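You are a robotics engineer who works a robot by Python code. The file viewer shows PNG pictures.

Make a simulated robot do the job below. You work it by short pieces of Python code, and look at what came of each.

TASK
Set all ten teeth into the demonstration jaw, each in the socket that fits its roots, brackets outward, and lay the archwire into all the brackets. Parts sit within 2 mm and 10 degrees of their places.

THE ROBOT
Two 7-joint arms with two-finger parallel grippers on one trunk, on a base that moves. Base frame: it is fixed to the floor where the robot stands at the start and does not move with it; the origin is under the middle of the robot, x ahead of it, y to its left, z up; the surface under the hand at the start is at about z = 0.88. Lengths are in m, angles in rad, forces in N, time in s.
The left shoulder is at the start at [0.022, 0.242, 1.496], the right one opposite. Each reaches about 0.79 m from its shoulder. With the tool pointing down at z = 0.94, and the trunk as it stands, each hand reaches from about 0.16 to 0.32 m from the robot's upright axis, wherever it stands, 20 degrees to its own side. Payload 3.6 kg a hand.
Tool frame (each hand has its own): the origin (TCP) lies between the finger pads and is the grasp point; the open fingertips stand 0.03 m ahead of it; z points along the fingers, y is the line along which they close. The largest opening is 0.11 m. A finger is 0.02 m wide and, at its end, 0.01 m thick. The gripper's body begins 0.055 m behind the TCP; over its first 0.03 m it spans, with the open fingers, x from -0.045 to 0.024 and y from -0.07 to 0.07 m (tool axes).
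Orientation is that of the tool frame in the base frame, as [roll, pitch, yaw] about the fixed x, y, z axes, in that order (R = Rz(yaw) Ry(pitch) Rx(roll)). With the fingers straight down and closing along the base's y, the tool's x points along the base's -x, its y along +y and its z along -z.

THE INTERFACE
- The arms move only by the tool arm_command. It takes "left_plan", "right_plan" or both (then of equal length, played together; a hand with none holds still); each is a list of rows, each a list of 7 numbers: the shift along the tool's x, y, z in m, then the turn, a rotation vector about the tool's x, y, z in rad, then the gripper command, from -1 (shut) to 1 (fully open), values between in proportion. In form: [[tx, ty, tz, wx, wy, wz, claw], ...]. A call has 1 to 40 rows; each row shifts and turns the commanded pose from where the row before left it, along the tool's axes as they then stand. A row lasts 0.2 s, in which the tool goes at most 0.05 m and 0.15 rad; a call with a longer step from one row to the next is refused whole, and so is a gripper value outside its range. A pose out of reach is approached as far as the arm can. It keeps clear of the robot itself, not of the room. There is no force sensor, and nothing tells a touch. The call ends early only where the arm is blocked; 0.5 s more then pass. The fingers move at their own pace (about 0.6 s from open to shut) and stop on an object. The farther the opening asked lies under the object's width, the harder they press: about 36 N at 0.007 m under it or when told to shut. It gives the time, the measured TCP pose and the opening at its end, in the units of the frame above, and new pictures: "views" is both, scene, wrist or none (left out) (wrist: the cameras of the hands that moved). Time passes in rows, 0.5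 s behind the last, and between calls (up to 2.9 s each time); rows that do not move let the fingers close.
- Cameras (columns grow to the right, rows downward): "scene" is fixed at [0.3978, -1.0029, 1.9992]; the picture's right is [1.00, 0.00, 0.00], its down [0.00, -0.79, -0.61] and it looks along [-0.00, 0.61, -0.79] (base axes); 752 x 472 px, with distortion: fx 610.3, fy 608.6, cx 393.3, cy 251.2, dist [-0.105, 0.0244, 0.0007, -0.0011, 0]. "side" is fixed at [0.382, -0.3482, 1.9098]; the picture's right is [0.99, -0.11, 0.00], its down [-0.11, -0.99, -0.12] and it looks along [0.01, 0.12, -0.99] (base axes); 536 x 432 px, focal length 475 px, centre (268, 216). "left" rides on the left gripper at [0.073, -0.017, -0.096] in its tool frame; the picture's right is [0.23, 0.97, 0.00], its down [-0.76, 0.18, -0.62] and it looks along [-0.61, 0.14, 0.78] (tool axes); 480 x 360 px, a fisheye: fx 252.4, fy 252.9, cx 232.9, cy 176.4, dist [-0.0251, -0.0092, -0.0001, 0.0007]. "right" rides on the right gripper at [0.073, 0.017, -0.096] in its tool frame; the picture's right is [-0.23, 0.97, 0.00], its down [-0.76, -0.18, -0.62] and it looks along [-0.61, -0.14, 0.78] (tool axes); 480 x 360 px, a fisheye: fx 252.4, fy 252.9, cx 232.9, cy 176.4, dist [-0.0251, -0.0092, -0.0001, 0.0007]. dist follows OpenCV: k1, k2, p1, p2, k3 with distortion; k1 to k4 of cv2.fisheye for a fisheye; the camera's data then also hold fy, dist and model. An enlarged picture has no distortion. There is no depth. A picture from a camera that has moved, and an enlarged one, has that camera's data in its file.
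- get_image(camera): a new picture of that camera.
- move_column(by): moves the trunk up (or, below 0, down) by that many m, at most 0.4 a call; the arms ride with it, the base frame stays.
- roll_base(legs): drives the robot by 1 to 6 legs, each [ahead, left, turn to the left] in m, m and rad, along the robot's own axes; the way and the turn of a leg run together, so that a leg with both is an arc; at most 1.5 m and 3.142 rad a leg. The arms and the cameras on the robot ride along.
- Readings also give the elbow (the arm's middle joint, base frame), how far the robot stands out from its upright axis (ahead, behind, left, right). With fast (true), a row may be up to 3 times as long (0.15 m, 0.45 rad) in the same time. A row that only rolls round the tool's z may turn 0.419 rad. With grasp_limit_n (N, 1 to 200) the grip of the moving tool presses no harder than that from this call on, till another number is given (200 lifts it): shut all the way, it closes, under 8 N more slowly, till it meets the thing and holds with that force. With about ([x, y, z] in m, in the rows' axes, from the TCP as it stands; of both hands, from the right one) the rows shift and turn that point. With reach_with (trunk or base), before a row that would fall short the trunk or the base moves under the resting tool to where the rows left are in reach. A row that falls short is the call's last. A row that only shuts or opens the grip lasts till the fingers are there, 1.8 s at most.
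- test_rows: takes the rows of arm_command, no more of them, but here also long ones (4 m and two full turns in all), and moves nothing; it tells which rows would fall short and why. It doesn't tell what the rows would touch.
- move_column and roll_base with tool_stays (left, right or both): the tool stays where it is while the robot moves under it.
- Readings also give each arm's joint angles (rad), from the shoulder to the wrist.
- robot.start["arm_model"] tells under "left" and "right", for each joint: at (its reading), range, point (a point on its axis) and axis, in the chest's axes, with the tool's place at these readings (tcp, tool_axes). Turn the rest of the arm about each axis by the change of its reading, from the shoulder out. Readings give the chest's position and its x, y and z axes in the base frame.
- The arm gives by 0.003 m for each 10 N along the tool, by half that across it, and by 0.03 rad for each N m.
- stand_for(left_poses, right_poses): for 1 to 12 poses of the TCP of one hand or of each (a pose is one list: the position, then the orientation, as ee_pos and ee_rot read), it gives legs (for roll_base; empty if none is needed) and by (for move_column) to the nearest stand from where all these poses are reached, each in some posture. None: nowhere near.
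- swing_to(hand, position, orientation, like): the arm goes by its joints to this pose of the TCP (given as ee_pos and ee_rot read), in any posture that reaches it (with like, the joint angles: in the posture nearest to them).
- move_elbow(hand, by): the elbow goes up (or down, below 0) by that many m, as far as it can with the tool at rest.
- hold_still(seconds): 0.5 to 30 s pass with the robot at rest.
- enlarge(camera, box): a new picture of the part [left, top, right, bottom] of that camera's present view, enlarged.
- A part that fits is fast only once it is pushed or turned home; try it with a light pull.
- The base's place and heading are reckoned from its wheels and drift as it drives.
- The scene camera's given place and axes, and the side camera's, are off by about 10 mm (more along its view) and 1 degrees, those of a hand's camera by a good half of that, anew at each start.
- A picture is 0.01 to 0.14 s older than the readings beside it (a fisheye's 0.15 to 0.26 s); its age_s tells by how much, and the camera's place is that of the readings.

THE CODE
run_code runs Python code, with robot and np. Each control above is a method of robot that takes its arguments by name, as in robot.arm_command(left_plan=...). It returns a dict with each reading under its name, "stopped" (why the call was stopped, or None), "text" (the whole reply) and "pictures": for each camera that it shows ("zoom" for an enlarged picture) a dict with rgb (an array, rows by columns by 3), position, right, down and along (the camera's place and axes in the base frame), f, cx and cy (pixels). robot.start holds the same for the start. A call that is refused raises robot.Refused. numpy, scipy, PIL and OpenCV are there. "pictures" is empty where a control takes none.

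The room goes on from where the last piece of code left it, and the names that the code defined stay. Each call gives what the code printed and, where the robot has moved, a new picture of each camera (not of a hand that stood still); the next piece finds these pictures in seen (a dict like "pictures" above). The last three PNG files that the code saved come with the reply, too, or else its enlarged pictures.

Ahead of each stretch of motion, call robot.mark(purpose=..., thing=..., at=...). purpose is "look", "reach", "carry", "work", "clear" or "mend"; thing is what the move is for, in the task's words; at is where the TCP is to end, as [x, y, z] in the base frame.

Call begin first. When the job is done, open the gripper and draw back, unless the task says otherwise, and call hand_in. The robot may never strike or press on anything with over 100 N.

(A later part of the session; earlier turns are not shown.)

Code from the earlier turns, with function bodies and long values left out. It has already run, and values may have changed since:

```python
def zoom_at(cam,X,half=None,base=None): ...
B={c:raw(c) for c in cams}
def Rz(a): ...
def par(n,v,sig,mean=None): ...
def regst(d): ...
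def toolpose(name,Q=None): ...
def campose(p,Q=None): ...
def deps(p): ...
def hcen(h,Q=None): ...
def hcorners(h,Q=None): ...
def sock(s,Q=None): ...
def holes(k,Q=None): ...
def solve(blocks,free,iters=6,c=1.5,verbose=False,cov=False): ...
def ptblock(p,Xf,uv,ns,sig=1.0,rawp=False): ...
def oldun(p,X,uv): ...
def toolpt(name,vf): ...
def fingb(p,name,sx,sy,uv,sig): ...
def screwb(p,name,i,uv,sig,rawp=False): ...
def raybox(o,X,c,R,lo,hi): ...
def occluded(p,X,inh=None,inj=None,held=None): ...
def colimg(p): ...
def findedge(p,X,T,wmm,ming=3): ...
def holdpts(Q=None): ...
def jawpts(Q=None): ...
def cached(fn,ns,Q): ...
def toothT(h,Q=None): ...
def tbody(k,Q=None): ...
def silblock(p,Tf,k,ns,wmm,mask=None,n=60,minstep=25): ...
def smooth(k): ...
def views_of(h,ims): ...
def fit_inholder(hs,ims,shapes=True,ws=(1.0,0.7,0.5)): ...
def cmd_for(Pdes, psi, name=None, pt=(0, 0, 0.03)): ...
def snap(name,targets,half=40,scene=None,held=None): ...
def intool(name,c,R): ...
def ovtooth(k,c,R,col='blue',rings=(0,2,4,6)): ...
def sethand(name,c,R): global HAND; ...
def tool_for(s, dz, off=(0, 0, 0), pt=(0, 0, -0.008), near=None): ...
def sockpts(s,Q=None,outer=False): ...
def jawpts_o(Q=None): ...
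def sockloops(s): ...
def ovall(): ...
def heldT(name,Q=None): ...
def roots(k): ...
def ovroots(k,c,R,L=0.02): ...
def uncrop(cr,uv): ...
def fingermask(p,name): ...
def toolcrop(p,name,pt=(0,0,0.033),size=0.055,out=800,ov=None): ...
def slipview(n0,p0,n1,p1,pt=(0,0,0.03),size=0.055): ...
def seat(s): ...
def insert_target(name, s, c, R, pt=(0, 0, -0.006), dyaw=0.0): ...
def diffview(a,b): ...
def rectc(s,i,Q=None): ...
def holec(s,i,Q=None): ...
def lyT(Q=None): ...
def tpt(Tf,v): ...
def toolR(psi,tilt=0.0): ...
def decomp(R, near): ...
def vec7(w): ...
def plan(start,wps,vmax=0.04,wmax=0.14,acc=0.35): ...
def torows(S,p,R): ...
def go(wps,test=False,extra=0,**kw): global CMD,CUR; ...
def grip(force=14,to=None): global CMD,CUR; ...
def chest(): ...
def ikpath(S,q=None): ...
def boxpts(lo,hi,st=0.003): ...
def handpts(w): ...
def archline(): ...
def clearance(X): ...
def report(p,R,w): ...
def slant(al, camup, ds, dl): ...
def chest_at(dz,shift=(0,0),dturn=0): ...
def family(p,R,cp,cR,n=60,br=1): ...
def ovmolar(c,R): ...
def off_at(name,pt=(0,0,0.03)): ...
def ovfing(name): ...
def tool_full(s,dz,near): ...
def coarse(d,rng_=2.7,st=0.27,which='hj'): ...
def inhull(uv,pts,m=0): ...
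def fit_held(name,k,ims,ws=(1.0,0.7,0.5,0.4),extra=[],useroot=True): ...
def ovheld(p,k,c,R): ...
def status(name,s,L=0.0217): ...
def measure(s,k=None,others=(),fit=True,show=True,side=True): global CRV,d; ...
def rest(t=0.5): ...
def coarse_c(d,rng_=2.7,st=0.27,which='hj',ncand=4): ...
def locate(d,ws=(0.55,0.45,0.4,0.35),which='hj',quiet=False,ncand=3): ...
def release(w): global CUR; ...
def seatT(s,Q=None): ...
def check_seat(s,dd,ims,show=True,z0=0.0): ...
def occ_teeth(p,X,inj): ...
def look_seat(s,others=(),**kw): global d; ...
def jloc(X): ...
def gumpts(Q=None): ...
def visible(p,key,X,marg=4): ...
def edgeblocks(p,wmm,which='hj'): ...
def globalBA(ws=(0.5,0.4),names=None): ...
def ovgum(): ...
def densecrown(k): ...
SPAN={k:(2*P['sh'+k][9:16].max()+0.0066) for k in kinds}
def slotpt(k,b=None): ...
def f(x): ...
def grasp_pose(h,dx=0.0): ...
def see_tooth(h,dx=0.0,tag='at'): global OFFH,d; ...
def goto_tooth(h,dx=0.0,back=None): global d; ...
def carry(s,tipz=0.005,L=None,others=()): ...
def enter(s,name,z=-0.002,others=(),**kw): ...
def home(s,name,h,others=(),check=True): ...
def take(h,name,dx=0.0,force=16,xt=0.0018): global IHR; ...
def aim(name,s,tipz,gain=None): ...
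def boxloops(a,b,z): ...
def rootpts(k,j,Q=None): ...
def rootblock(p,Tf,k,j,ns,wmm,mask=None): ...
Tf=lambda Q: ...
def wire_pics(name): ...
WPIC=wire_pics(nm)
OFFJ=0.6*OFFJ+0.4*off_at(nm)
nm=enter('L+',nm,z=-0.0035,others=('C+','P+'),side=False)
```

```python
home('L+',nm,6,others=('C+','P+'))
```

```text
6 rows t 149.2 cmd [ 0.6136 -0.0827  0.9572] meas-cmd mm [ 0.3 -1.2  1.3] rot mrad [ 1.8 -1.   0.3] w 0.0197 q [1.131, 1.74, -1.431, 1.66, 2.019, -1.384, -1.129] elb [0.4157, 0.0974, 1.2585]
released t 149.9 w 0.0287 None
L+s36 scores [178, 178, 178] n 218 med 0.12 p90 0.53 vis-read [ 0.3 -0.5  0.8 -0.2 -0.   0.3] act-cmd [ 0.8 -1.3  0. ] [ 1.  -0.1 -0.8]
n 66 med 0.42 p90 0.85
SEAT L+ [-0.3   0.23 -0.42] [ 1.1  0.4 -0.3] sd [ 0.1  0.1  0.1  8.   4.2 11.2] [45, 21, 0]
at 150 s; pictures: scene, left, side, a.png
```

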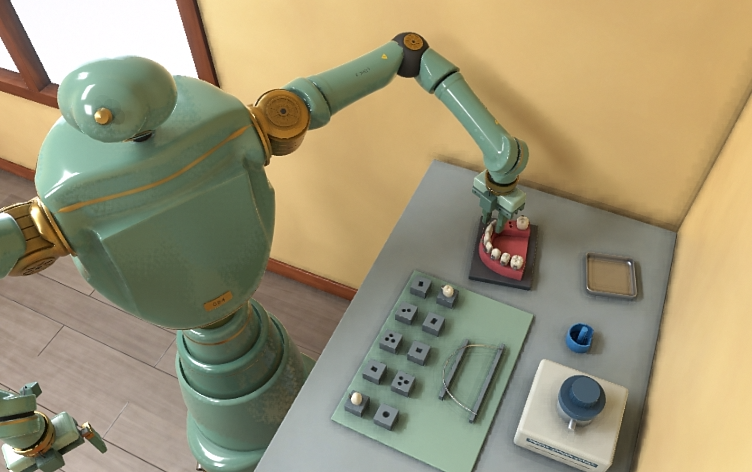

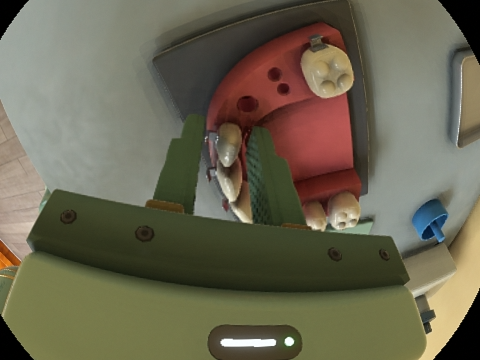

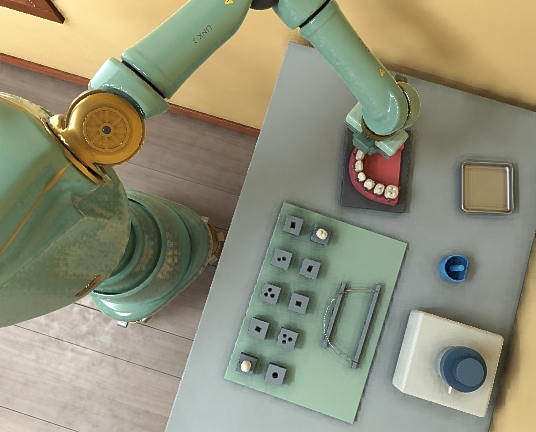

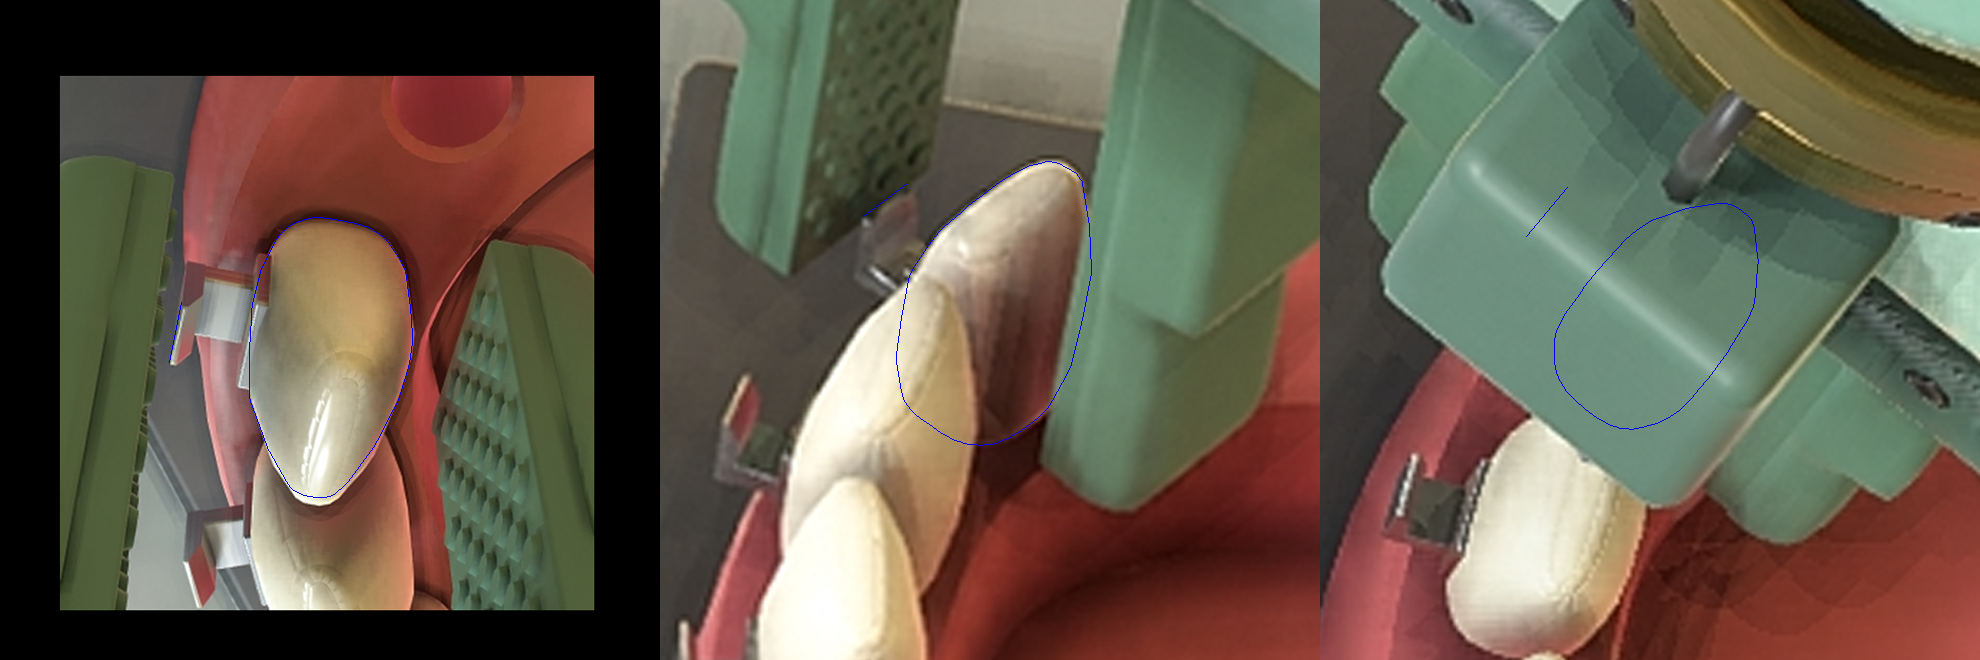

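```python
nm=goto_tooth(8,dx=0.0)
```

```text
21 rows t 155.1 cmd [ 0.3223 -0.5081  0.9458] meas-cmd mm [-0.6  0.9  1.2] rot mrad [-1.2  4.5 -0.6] w 0.0356 q [1.307, 0.515, -1.435, 1.677, 1.862, -1.888, 0.668] elb [0.4363, -0.2437, 1.1481]
rest t 155.6 [0.1 0.  0.1] w 0.0356
at8_37 scores [50, 50, 49] n 80 med 0.25 p90 0.77 vis-read [ 0.9  0.6 -0.4  0.1  0.2  0.9] act-cmd [-0.7  1.5  0.2] [-0.2  3.5 -1.8]
tip off grasp (tool axes) [-0.53 -0.19 -0.38] tooth in tool (array([ 0.54,  3.5 , 34.87]), array([179.7,  -0.3, -90.1]))
at 156 s; pictures: scene, left, side, a.png
```

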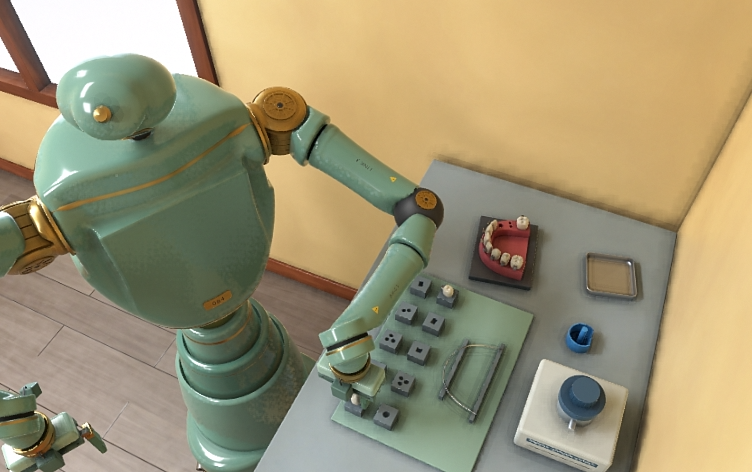

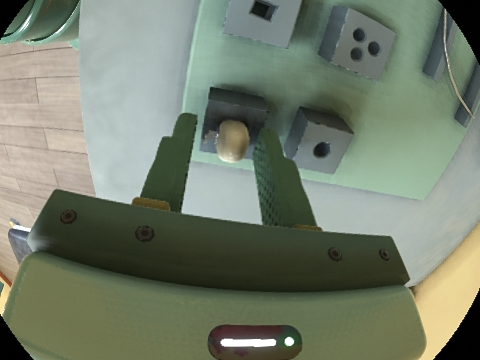

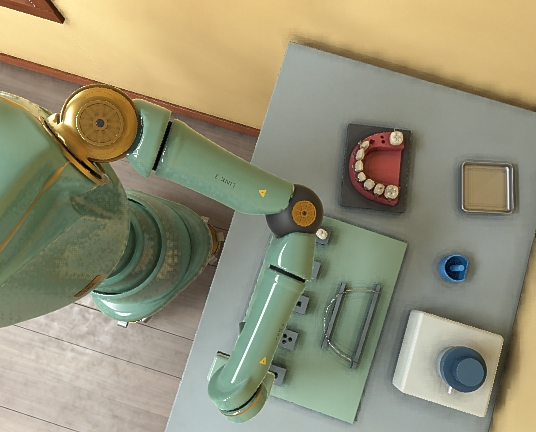

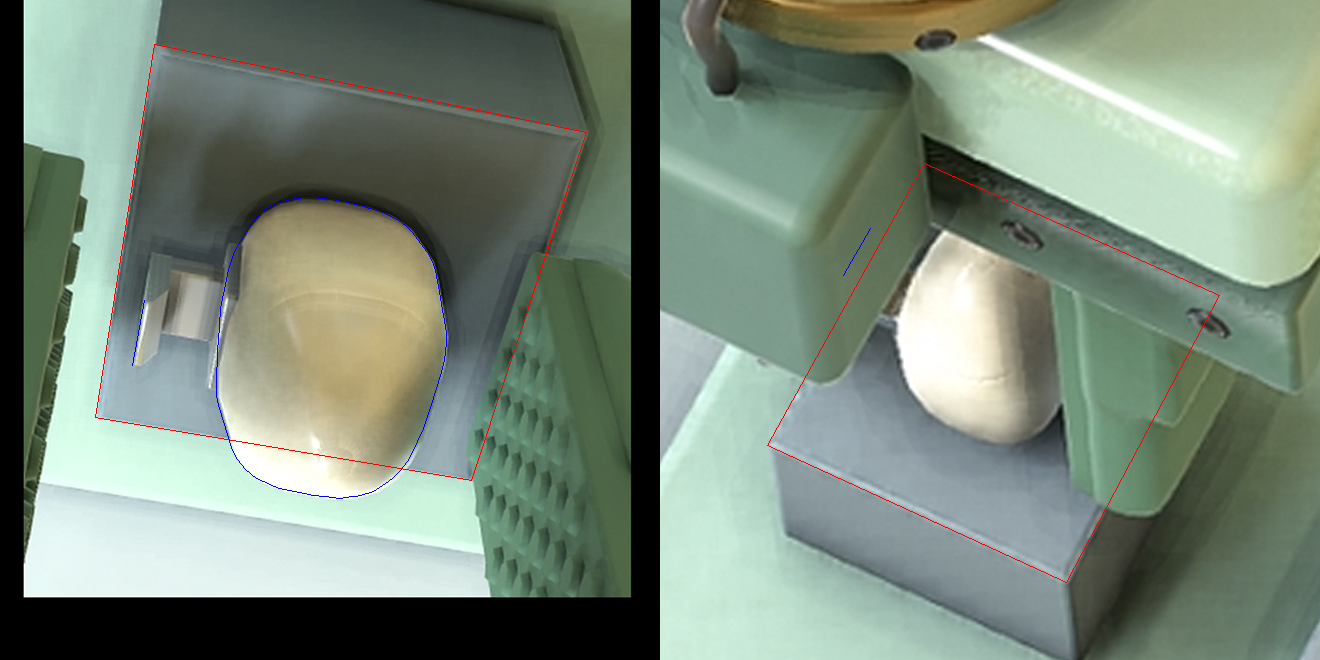

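```python
take(8,nm)
carry('C+',tipz=0.006)
nm=measure('C+',others=('P+','M+'),side=False)
```

```text
t 156.8 w 0.0238 None [-0.7  0.7  0.7]
23 rows t 161.7 cmd [ 0.6321 -0.0743  0.9841] meas-cmd mm [ 1.4 -0.3 -0.5] rot mrad [-1.3  1.7 -1.4] w 0.0238 q [1.115, 1.744, -1.346, 1.581, 2.096, -1.484, -1.587] elb [0.4167, 0.0982, 1.2624]
rest t 162.2 [0.  0.  0.2] w 0.0238
C+38 scores [209, 209, 209] n 274 med 0.17 p90 0.59 vis-read [ 0.   0.5 -0.1  0.1  0.  -0.1] act-cmd [ 0.5  1.4 -0.6] [-1.1  3.  -1.5]
n 104 med 0.52 p90 1.1
in hand [ 0.04  3.66 34.9 ] [ 0.46  0.69 -0.52] moved [-0.5   0.26  0.03] sd [ 0.   0.   0.1  2.4  2.4 10.3] [50, 17, 21, 16]
  slip since last [-0.5   0.26  0.03] [ 0.46  0.69 -0.52]
C+38 origin [ 0.54  0.06 27.67] tip [ 0.59 -0.23  5.97] rot [-0.79 -0.11  0.43]
at 162 s; pictures: scene, left, side, a.png
```

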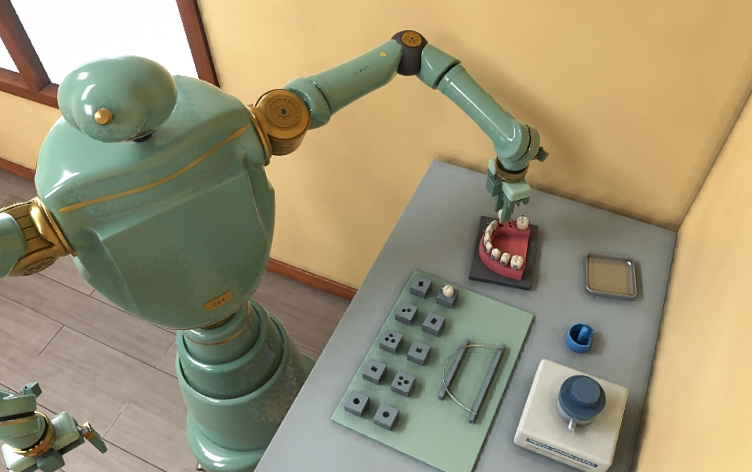

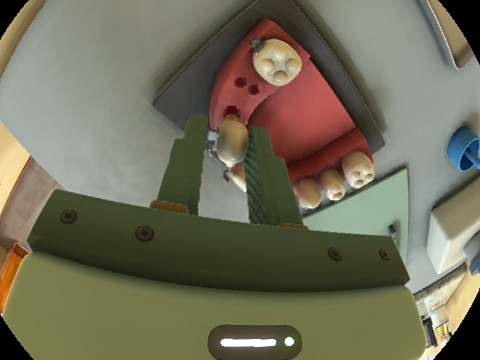

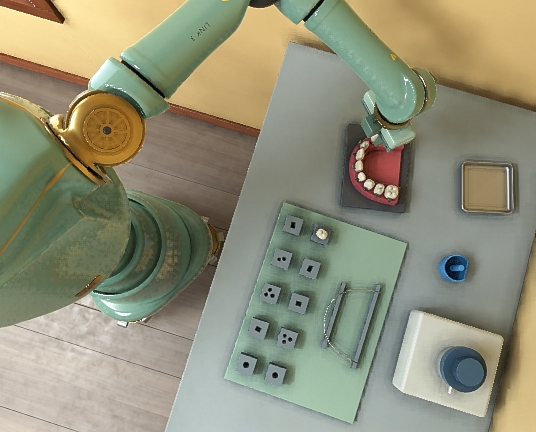

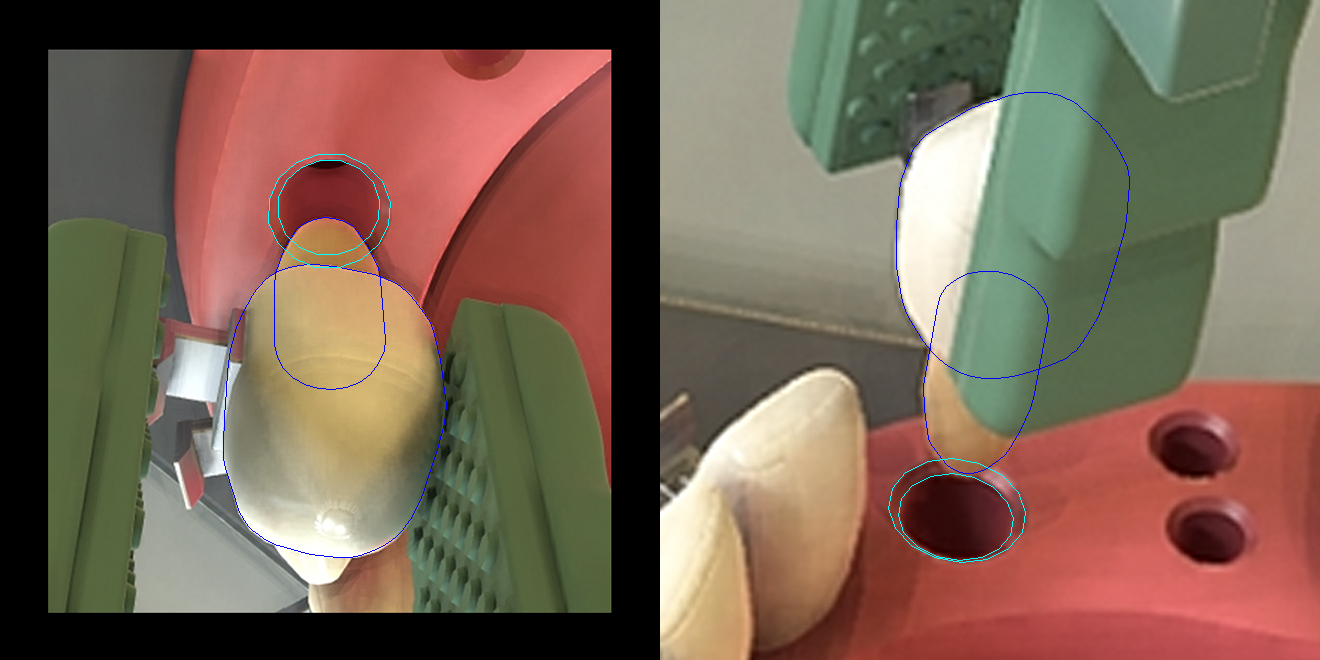

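```python
OFFJ=0.6*OFFJ+0.4*off_at(nm)
nm=enter('C+',nm,z=-0.0035,others=('P+','M+'),side=False)
```

```text
5 rows t 163.5 cmd [ 0.6321 -0.0746  0.9746] meas-cmd mm [-0.7  0.1 -0.6] rot mrad [-1.3  1.7 -1.4] w 0.0238 q [1.105, 1.735, -1.363, 1.581, 2.08, -1.447, -1.595] elb [0.4148, 0.0961, 1.2608]
rest t 164.0 [ 0.  -0.2  0.2] w 0.0238
C+39 scores [200, 200, 200] n 256 med 0.17 p90 0.44 vis-read [ 0.3  0.6 -0.2  0.   0.1 -0.1] act-cmd [-0.8  0.8 -0.9] [-1.7  2.3 -1.5]
n 106 med 0.35 p90 1.03
in hand [ 0.21  3.56 34.65] [ 0.54  0.45 -0.52] moved [-0.33  0.16 -0.22] sd [0.  0.  0.1 2.3 2.3 9.9] [57, 16, 21, 12]
  slip since last [ 0.16 -0.1  -0.25] [ 0.09 -0.24 -0.01]
C+39 origin [ 0.32  1.37 18.17] tip [ 0.38  1.16 -3.52] rot [-0.58 -0.16  0.44]
at 164 s; pictures: scene, left, side, a.png
```

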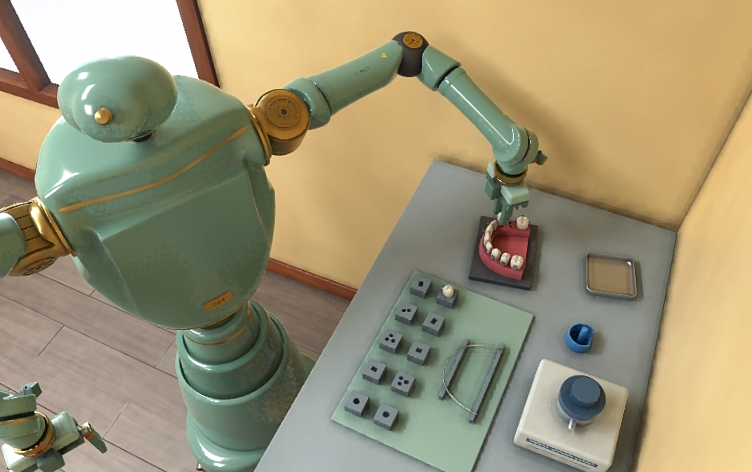

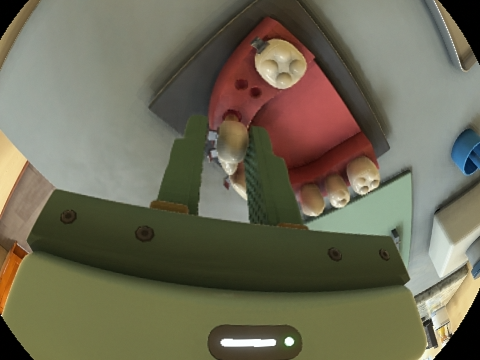

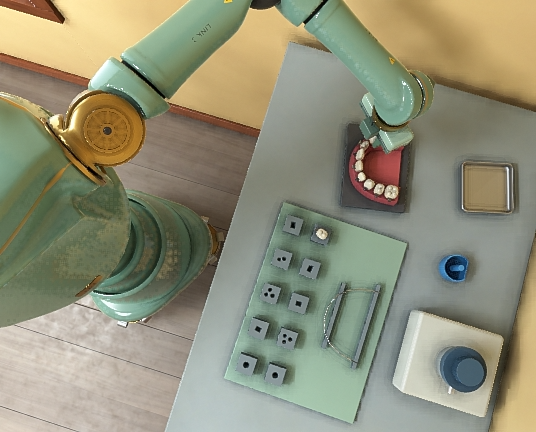

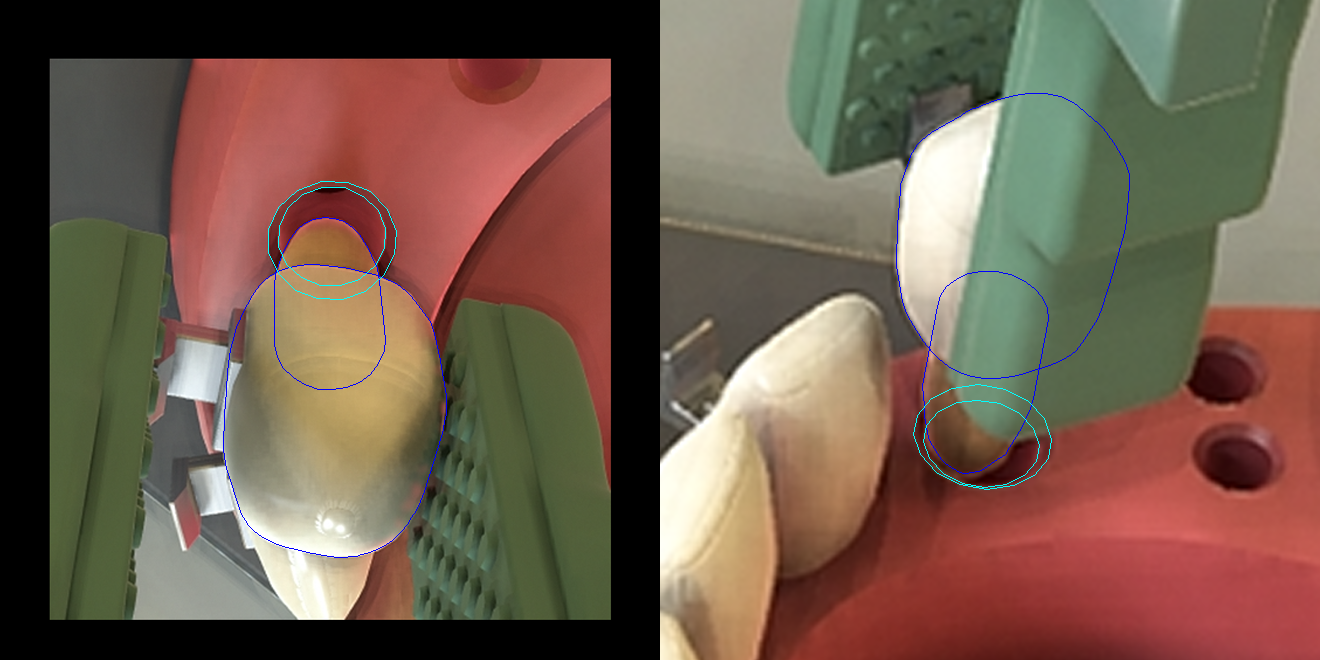

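```python
w1=aim(nm,'C+',-0.005,0.8); w2=aim(nm,'C+',-0.0085,0.8); go([(*w1,0,0.0017),(*w2,0,0.002)]); rest()
nm=measure('C+',others=('P+','M+'),side=False)
```

```text
3 rows t 165.0 cmd [ 0.6331 -0.0745  0.9697] meas-cmd mm [ 0.1  0.9 -0.9] rot mrad [-1.3  1.7 -1.4] w 0.0238 q [1.1, 1.726, -1.37, 1.566, 2.075, -1.429, -1.609] elb [0.4175, 0.0909, 1.2563]
rest t 165.5 [0.  0.  0.1] w 0.0238
C+40 scores [196, 196, 195] n 258 med 0.15 p90 0.48 vis-read [ 0.5 -0.8 -0.4 -0.   0.   0.1] act-cmd [ 0.3  1.1 -1.5] [-1.2  2.6 -1.4]
n 106 med 0.48 p90 1.19
in hand [ 0.19  3.65 34.43] [ 0.09  0.   -0.75] moved [-0.35  0.25 -0.44] sd [0.  0.  0.1 2.3 2.7 9.4] [62, 16, 19, 9]
  slip since last [-0.02  0.08 -0.22] [-0.46 -0.45 -0.22]
C+40 origin [-0.2  -0.54 12.81] tip [-0.3  -0.59 -8.89] rot [-0.12  0.27  0.66]
at 166 s; pictures: scene, left, side, a.png
```

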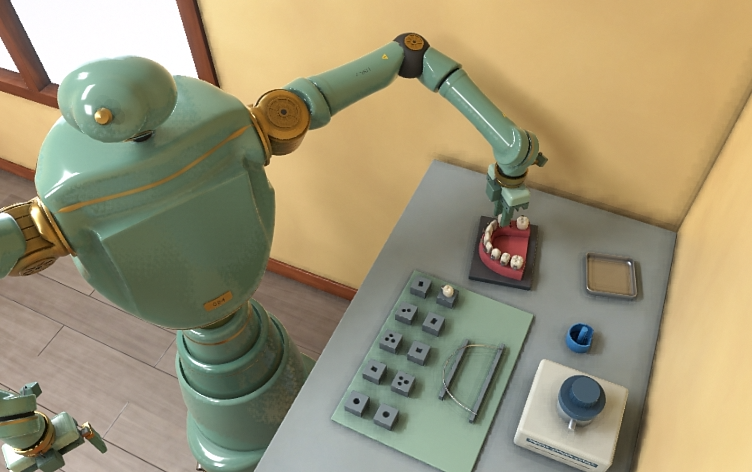

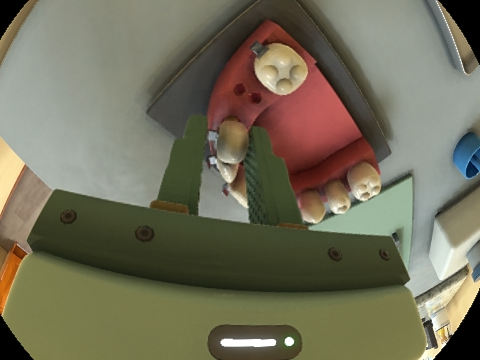

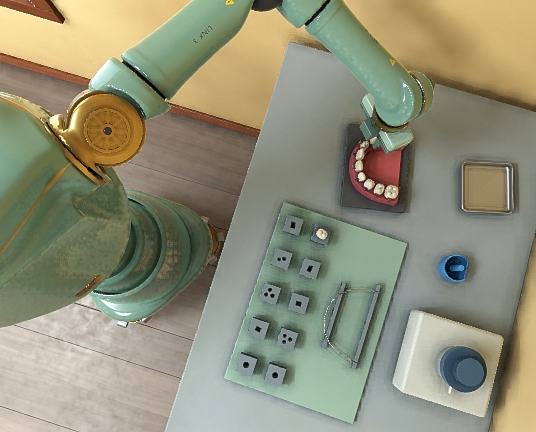

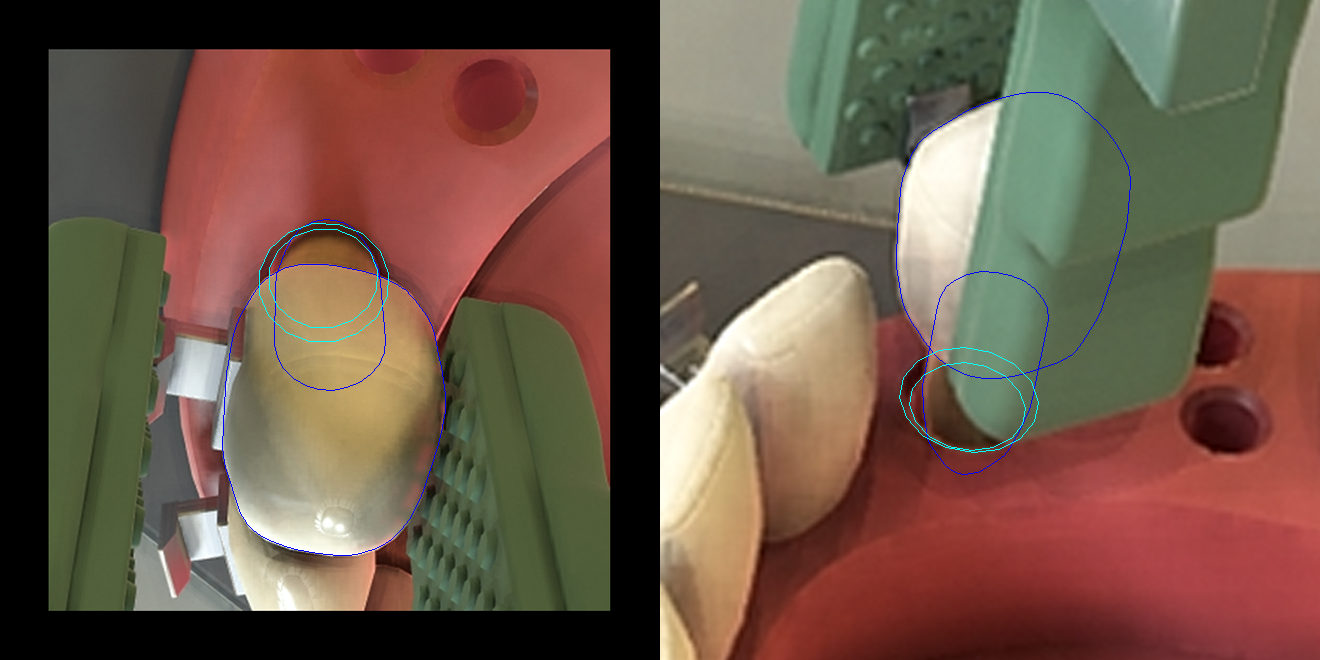

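```python
home('C+',nm,8,others=('P+','M+'))
```

```text
5 rows t 166.9 cmd [ 0.6328 -0.0745  0.9572] meas-cmd mm [ 0.8  1.1 -0.6] rot mrad [-3.1  1.  -1.4] w 0.0238 q [1.086, 1.714, -1.393, 1.557, 2.061, -1.384, -1.627] elb [0.4231, 0.09, 1.2556]
released t 167.9 w 0.0309 None
C+s41 scores [105, 105, 105] n 158 med 0.21 p90 1.18 vis-read [-0.7  0.6 -0.7  0.1 -0.  -0. ] act-cmd [-0.1  1.2 -1.8] [-3.   3.6 -1.2]
n 73 med 0.29 p90 1.03
SEAT C+ [-0.14 -0.04 -0.58] [-0.4 -0.1  1. ] sd [ 0.1  0.1  0.1  9.3  5.  13.1] [53, 9, 11]
at 168 s; pictures: scene, left, side, a.png
```

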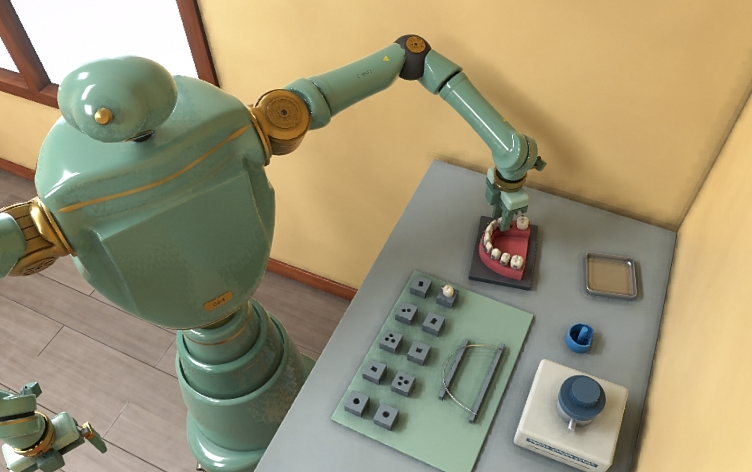

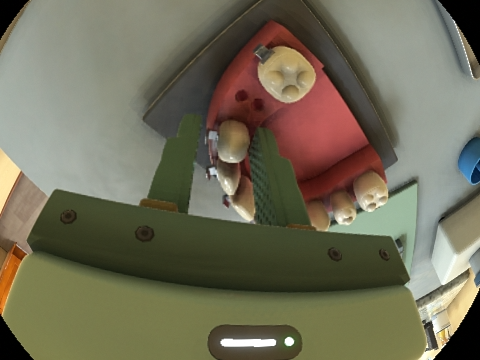

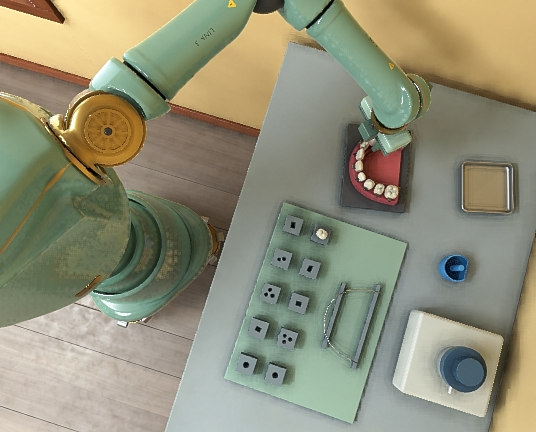

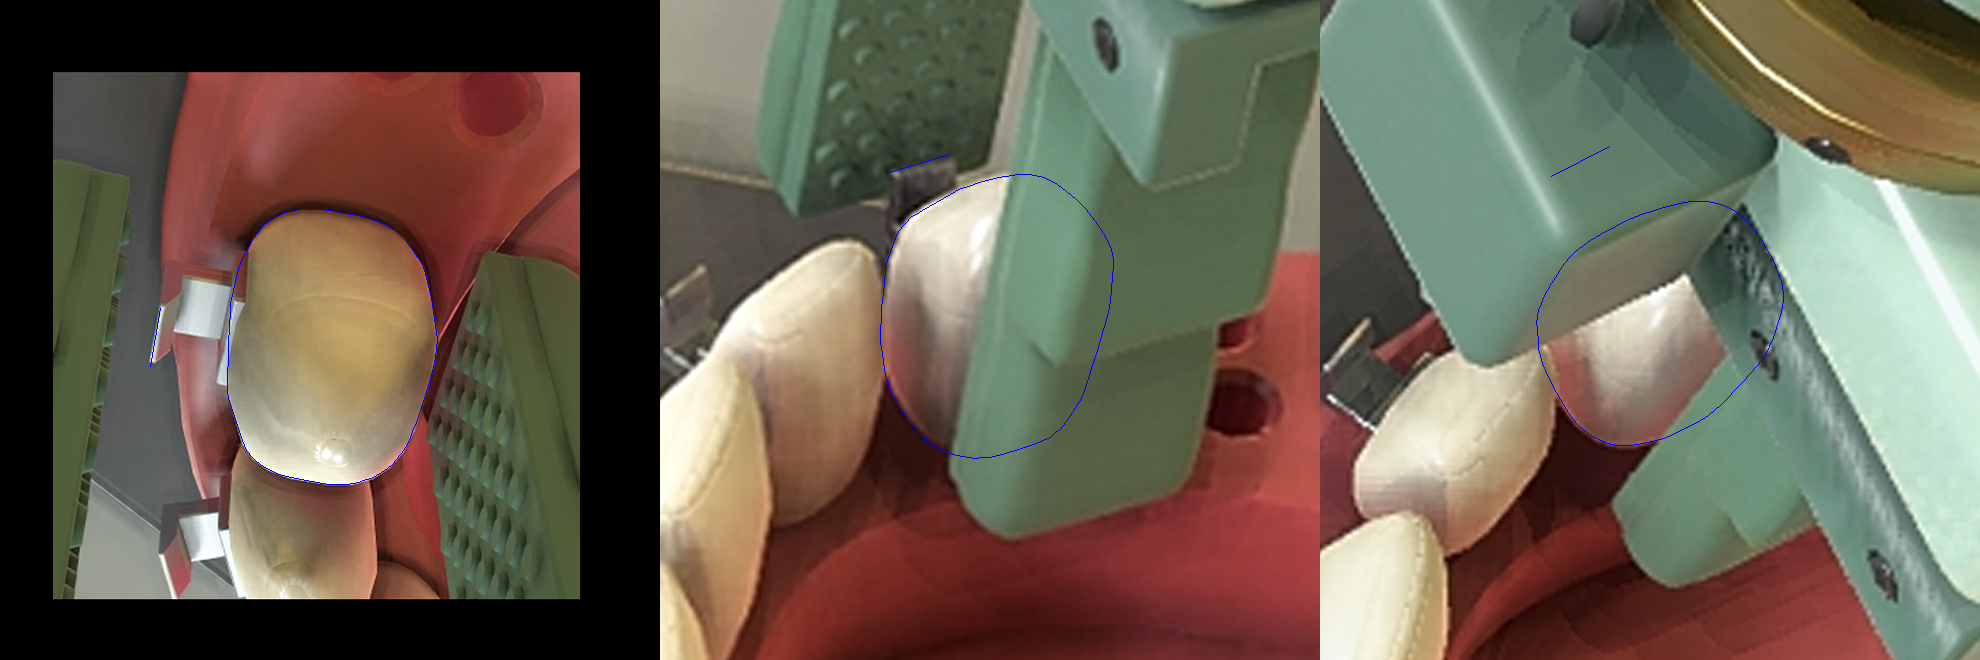

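```python
cs,bs=seat('P+')
for o in('C+','M+'):
    c,R=seatT(o); X=(tbody(o[0])@R.T+c-cs)@Rz(bs)*1e3
    for w in(SPAN['P']*1e3-0.7,SPAN['P']*1e3+6):
        for nmf,x0,x1 in(('inner',3.3-w/2-14,3.3-w/2),('outer',3.3+w/2,3.3+w/2+14)):
            dx_=np.maximum(np.maximum(x0-X[:,0],X[:,0]-x1),0); dy_=np.maximum(np.abs(X[:,1])-10,0)
            print(o,round(w,1),nmf,np.hypot(dx_,dy_).min().round(2))
    print(o,'min |y|',np.abs(X[:,1]).min())
```

```text
C+ 28.1 inner 5.86
C+ 28.1 outer 12.91
C+ 34.8 inner 8.26
C+ 34.8 outer 15.76
C+ min |y| 12.990482644564452
M+ 28.1 inner 2.73
M+ 28.1 outer 12.47
M+ 34.8 inner 3.89
M+ 34.8 outer 15.24
M+ min |y| 12.277025651974409
at 168 s; pictures: none, as the robot has not moved
```

```python
nm=goto_tooth(1,dx=0.0)
```

```text
14 rows t 171.1 cmd [ 0.5039 -0.2604  0.9455] meas-cmd mm [0.1 0.1 0.9] rot mrad [-1.   1.8 -0.7] w 0.0407 q [1.061, 1.393, -1.264, 1.974, 1.836, -1.604, -0.349] elb [0.4638, 0.0169, 1.2051]
rest t 171.6 [-0.1 -0.1  0.3] w 0.0407
at1_42 scores [18, 17, 17] n 33 med 0.35 p90 1.30 vis-read [-0.   1.  -0.9  0.  -0.1 -0.5] act-cmd [-0.7  1.4 -0.3] [-1.7  0.7 -1.5]
tip off grasp (tool axes) [-0.12  0.22  0.48] tooth in tool (array([ 0.13,  3.07, 34.02]), array([-180. ,    0.3,  -90.1]))
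at 172 s; pictures: scene, left, side, a.png
```

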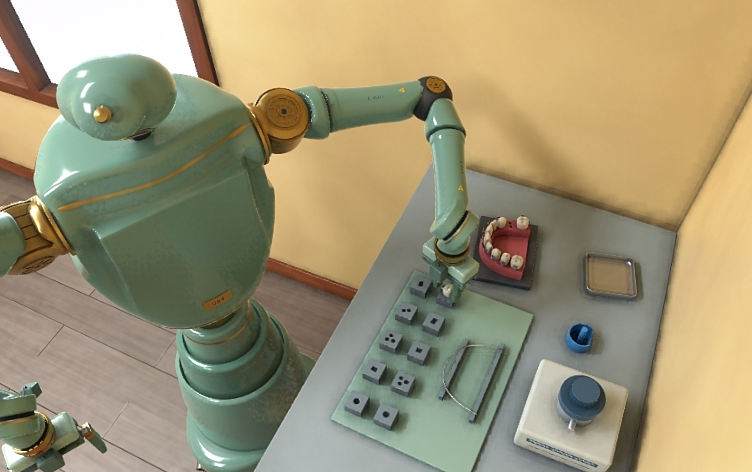

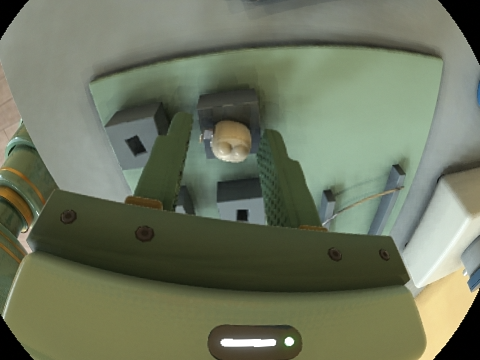

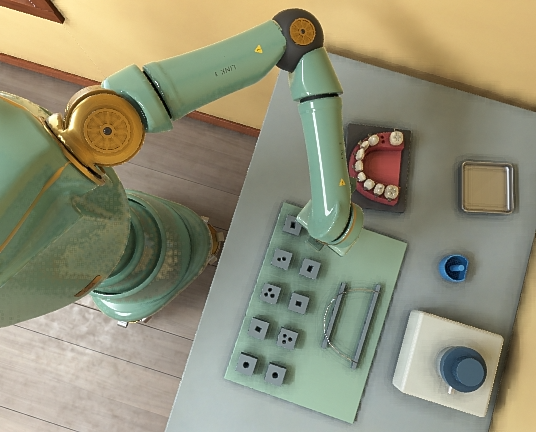

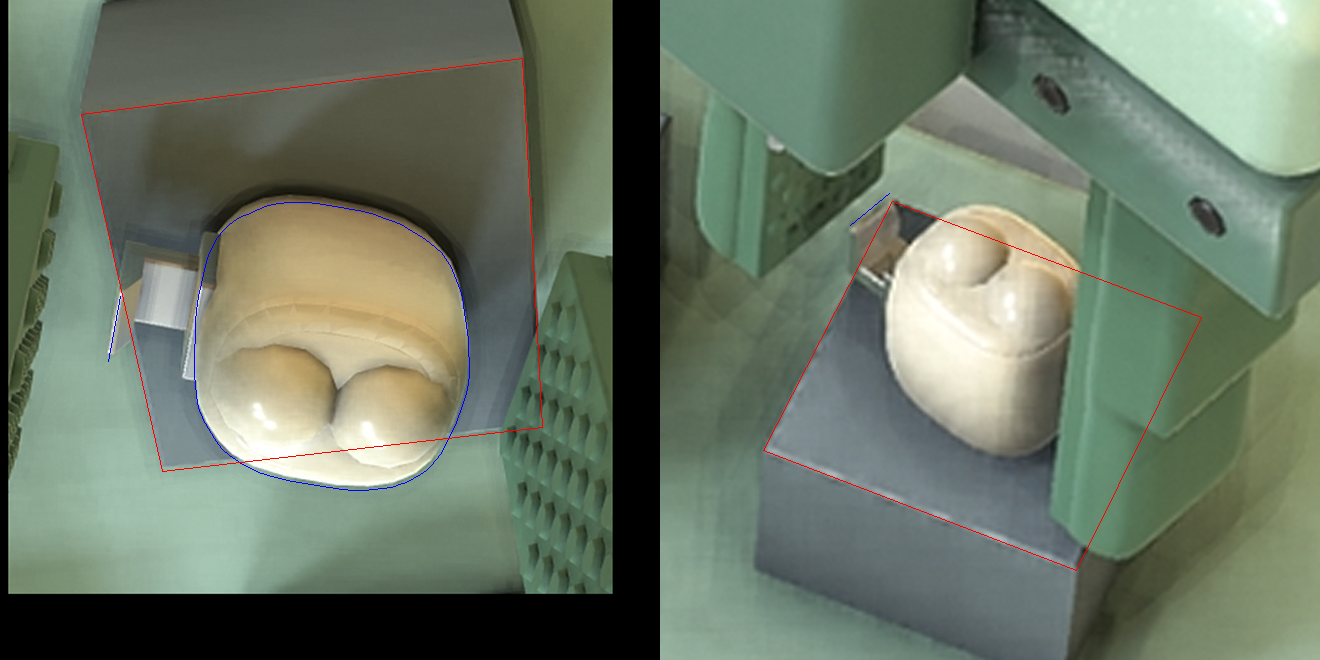

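```python
take(1,nm)
carry('P+',tipz=0.006)
nm=measure('P+',others=('M+',),side=False)
```

```text
t 172.8 w 0.0275 None [0.5 0.1 1.2]
16 rows t 176.3 cmd [ 0.6564 -0.0716  0.9833] meas-cmd mm [-0.6  0.4  0. ] rot mrad [ 3.8 -3.8 -0.8] w 0.0275 q [1.11, 1.691, -1.312, 1.468, 2.108, -1.522, -1.936] elb [0.4269, 0.0859, 1.2544]
rest t 176.8 [-0.1  0.2  0.3] w 0.0275
P+43 scores [111, 111, 111] n 159 med 0.18 p90 1.30 vis-read [ 0.6 -0.2 -0.1 -0.   0.1  0. ] act-cmd [-0.6  0.8  0.2] [ 3.9 -4.3 -0.5]
n 93 med 0.26 p90 0.77
in hand [-0.11  3.47 35.18] [-0.33  0.14  0.06] moved [-0.24  0.07  1.16] sd [0.  0.  0.1 2.7 2.3 6.2] [32, 12, 24, 19, 0, 6]
  slip since last [-0.24  0.07  1.16] [-0.33  0.14  0.06]
P+43 origin [-0.02  0.95 27.35] tip [0.03 0.81 5.65] rot [-0.38 -0.14 -0.08]
at 177 s; pictures: scene, left, side, a.png
```

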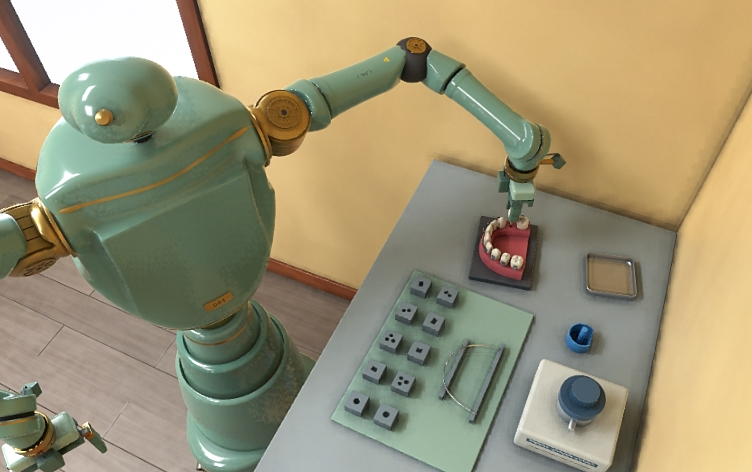

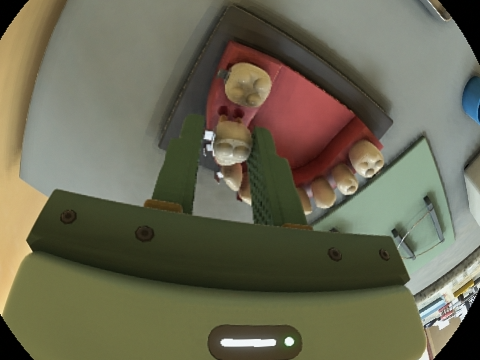

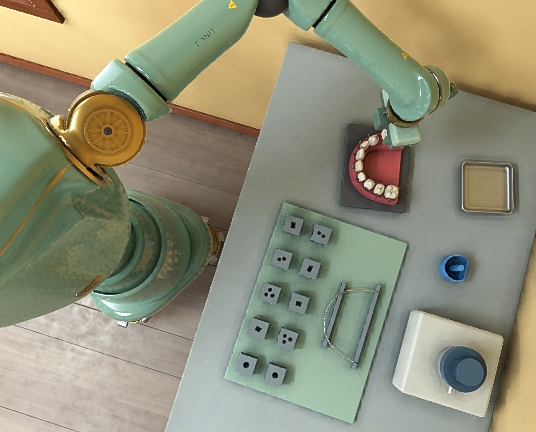

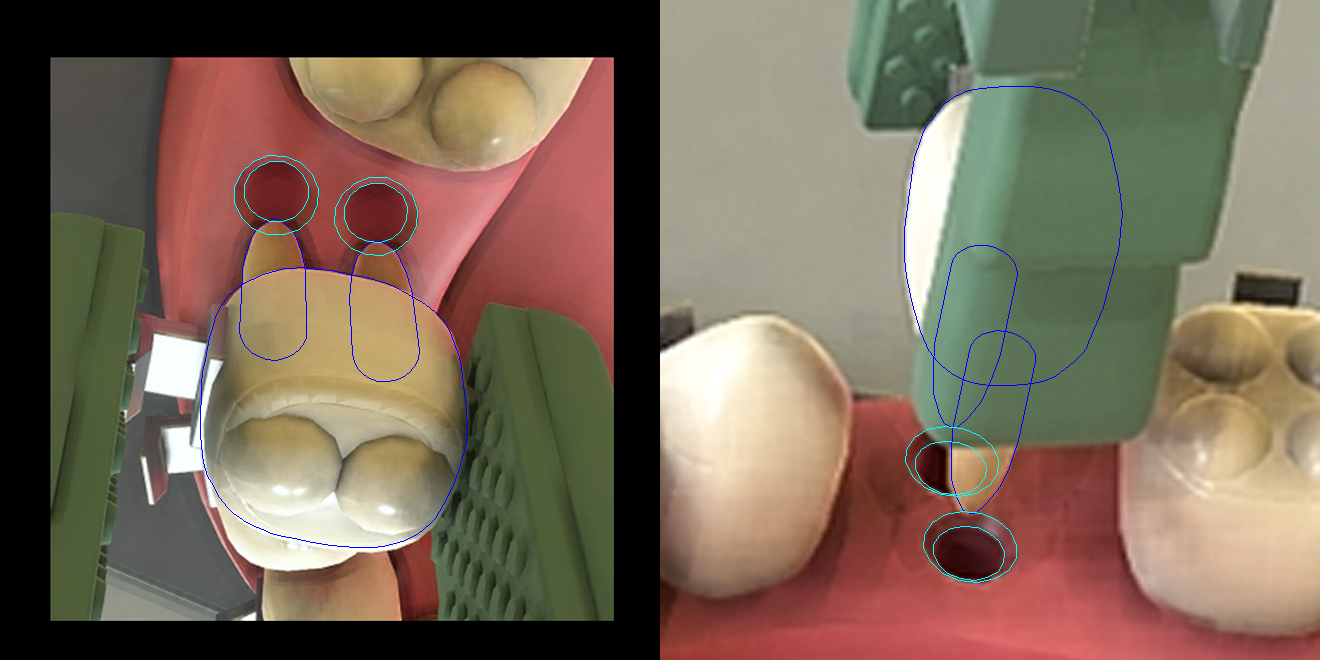

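```python
OFFJ=0.6*OFFJ+0.4*off_at(nm)
w1=aim(nm,'P+',0.0025,0.7); w2=aim(nm,'P+',-0.0025,0.7); go([(*w1,0,0.002),(*w2,0,0.002)]); rest()
nm=measure('P+',others=('M+',),side=False)
```

```text
5 rows t 178.0 cmd [ 0.6569 -0.0716  0.9751] meas-cmd mm [ 0.1 -1.2  1.4] rot mrad [ 1.8 -3.9 -0.8] w 0.0275 q [1.101, 1.679, -1.323, 1.454, 2.101, -1.496, -1.95] elb [0.4287, 0.0864, 1.2516]
rest t 178.5 [-0.1  0.   0.1] w 0.0275
P+44 scores [30, 29, 28] n 84 med 0.64 p90 1.99 vis-read [ 0.2  1.4 -0.8  0.2  0.   0. ] act-cmd [-0.4  1.  -0.3] [ 3.8 -3.6 -0.5]
n 82 med 0.26 p90 0.9
in hand [ 0.51  3.38 33.85] [-0.15 -0.05  0.04] moved [ 0.38 -0.02 -0.17] sd [0.1 0.  0.1 2.1 2.5 6.2] [32, 6, 23, 19, 0, 2]
  slip since last [ 0.62 -0.08 -1.33] [ 0.18 -0.19 -0.02]
P+44 origin [ 0.19 -0.45 20.  ] tip [ 0.31 -0.51 -1.7 ] rot [-0.15 -0.32 -0.06]
at 179 s; pictures: scene, left, side, a.png
```

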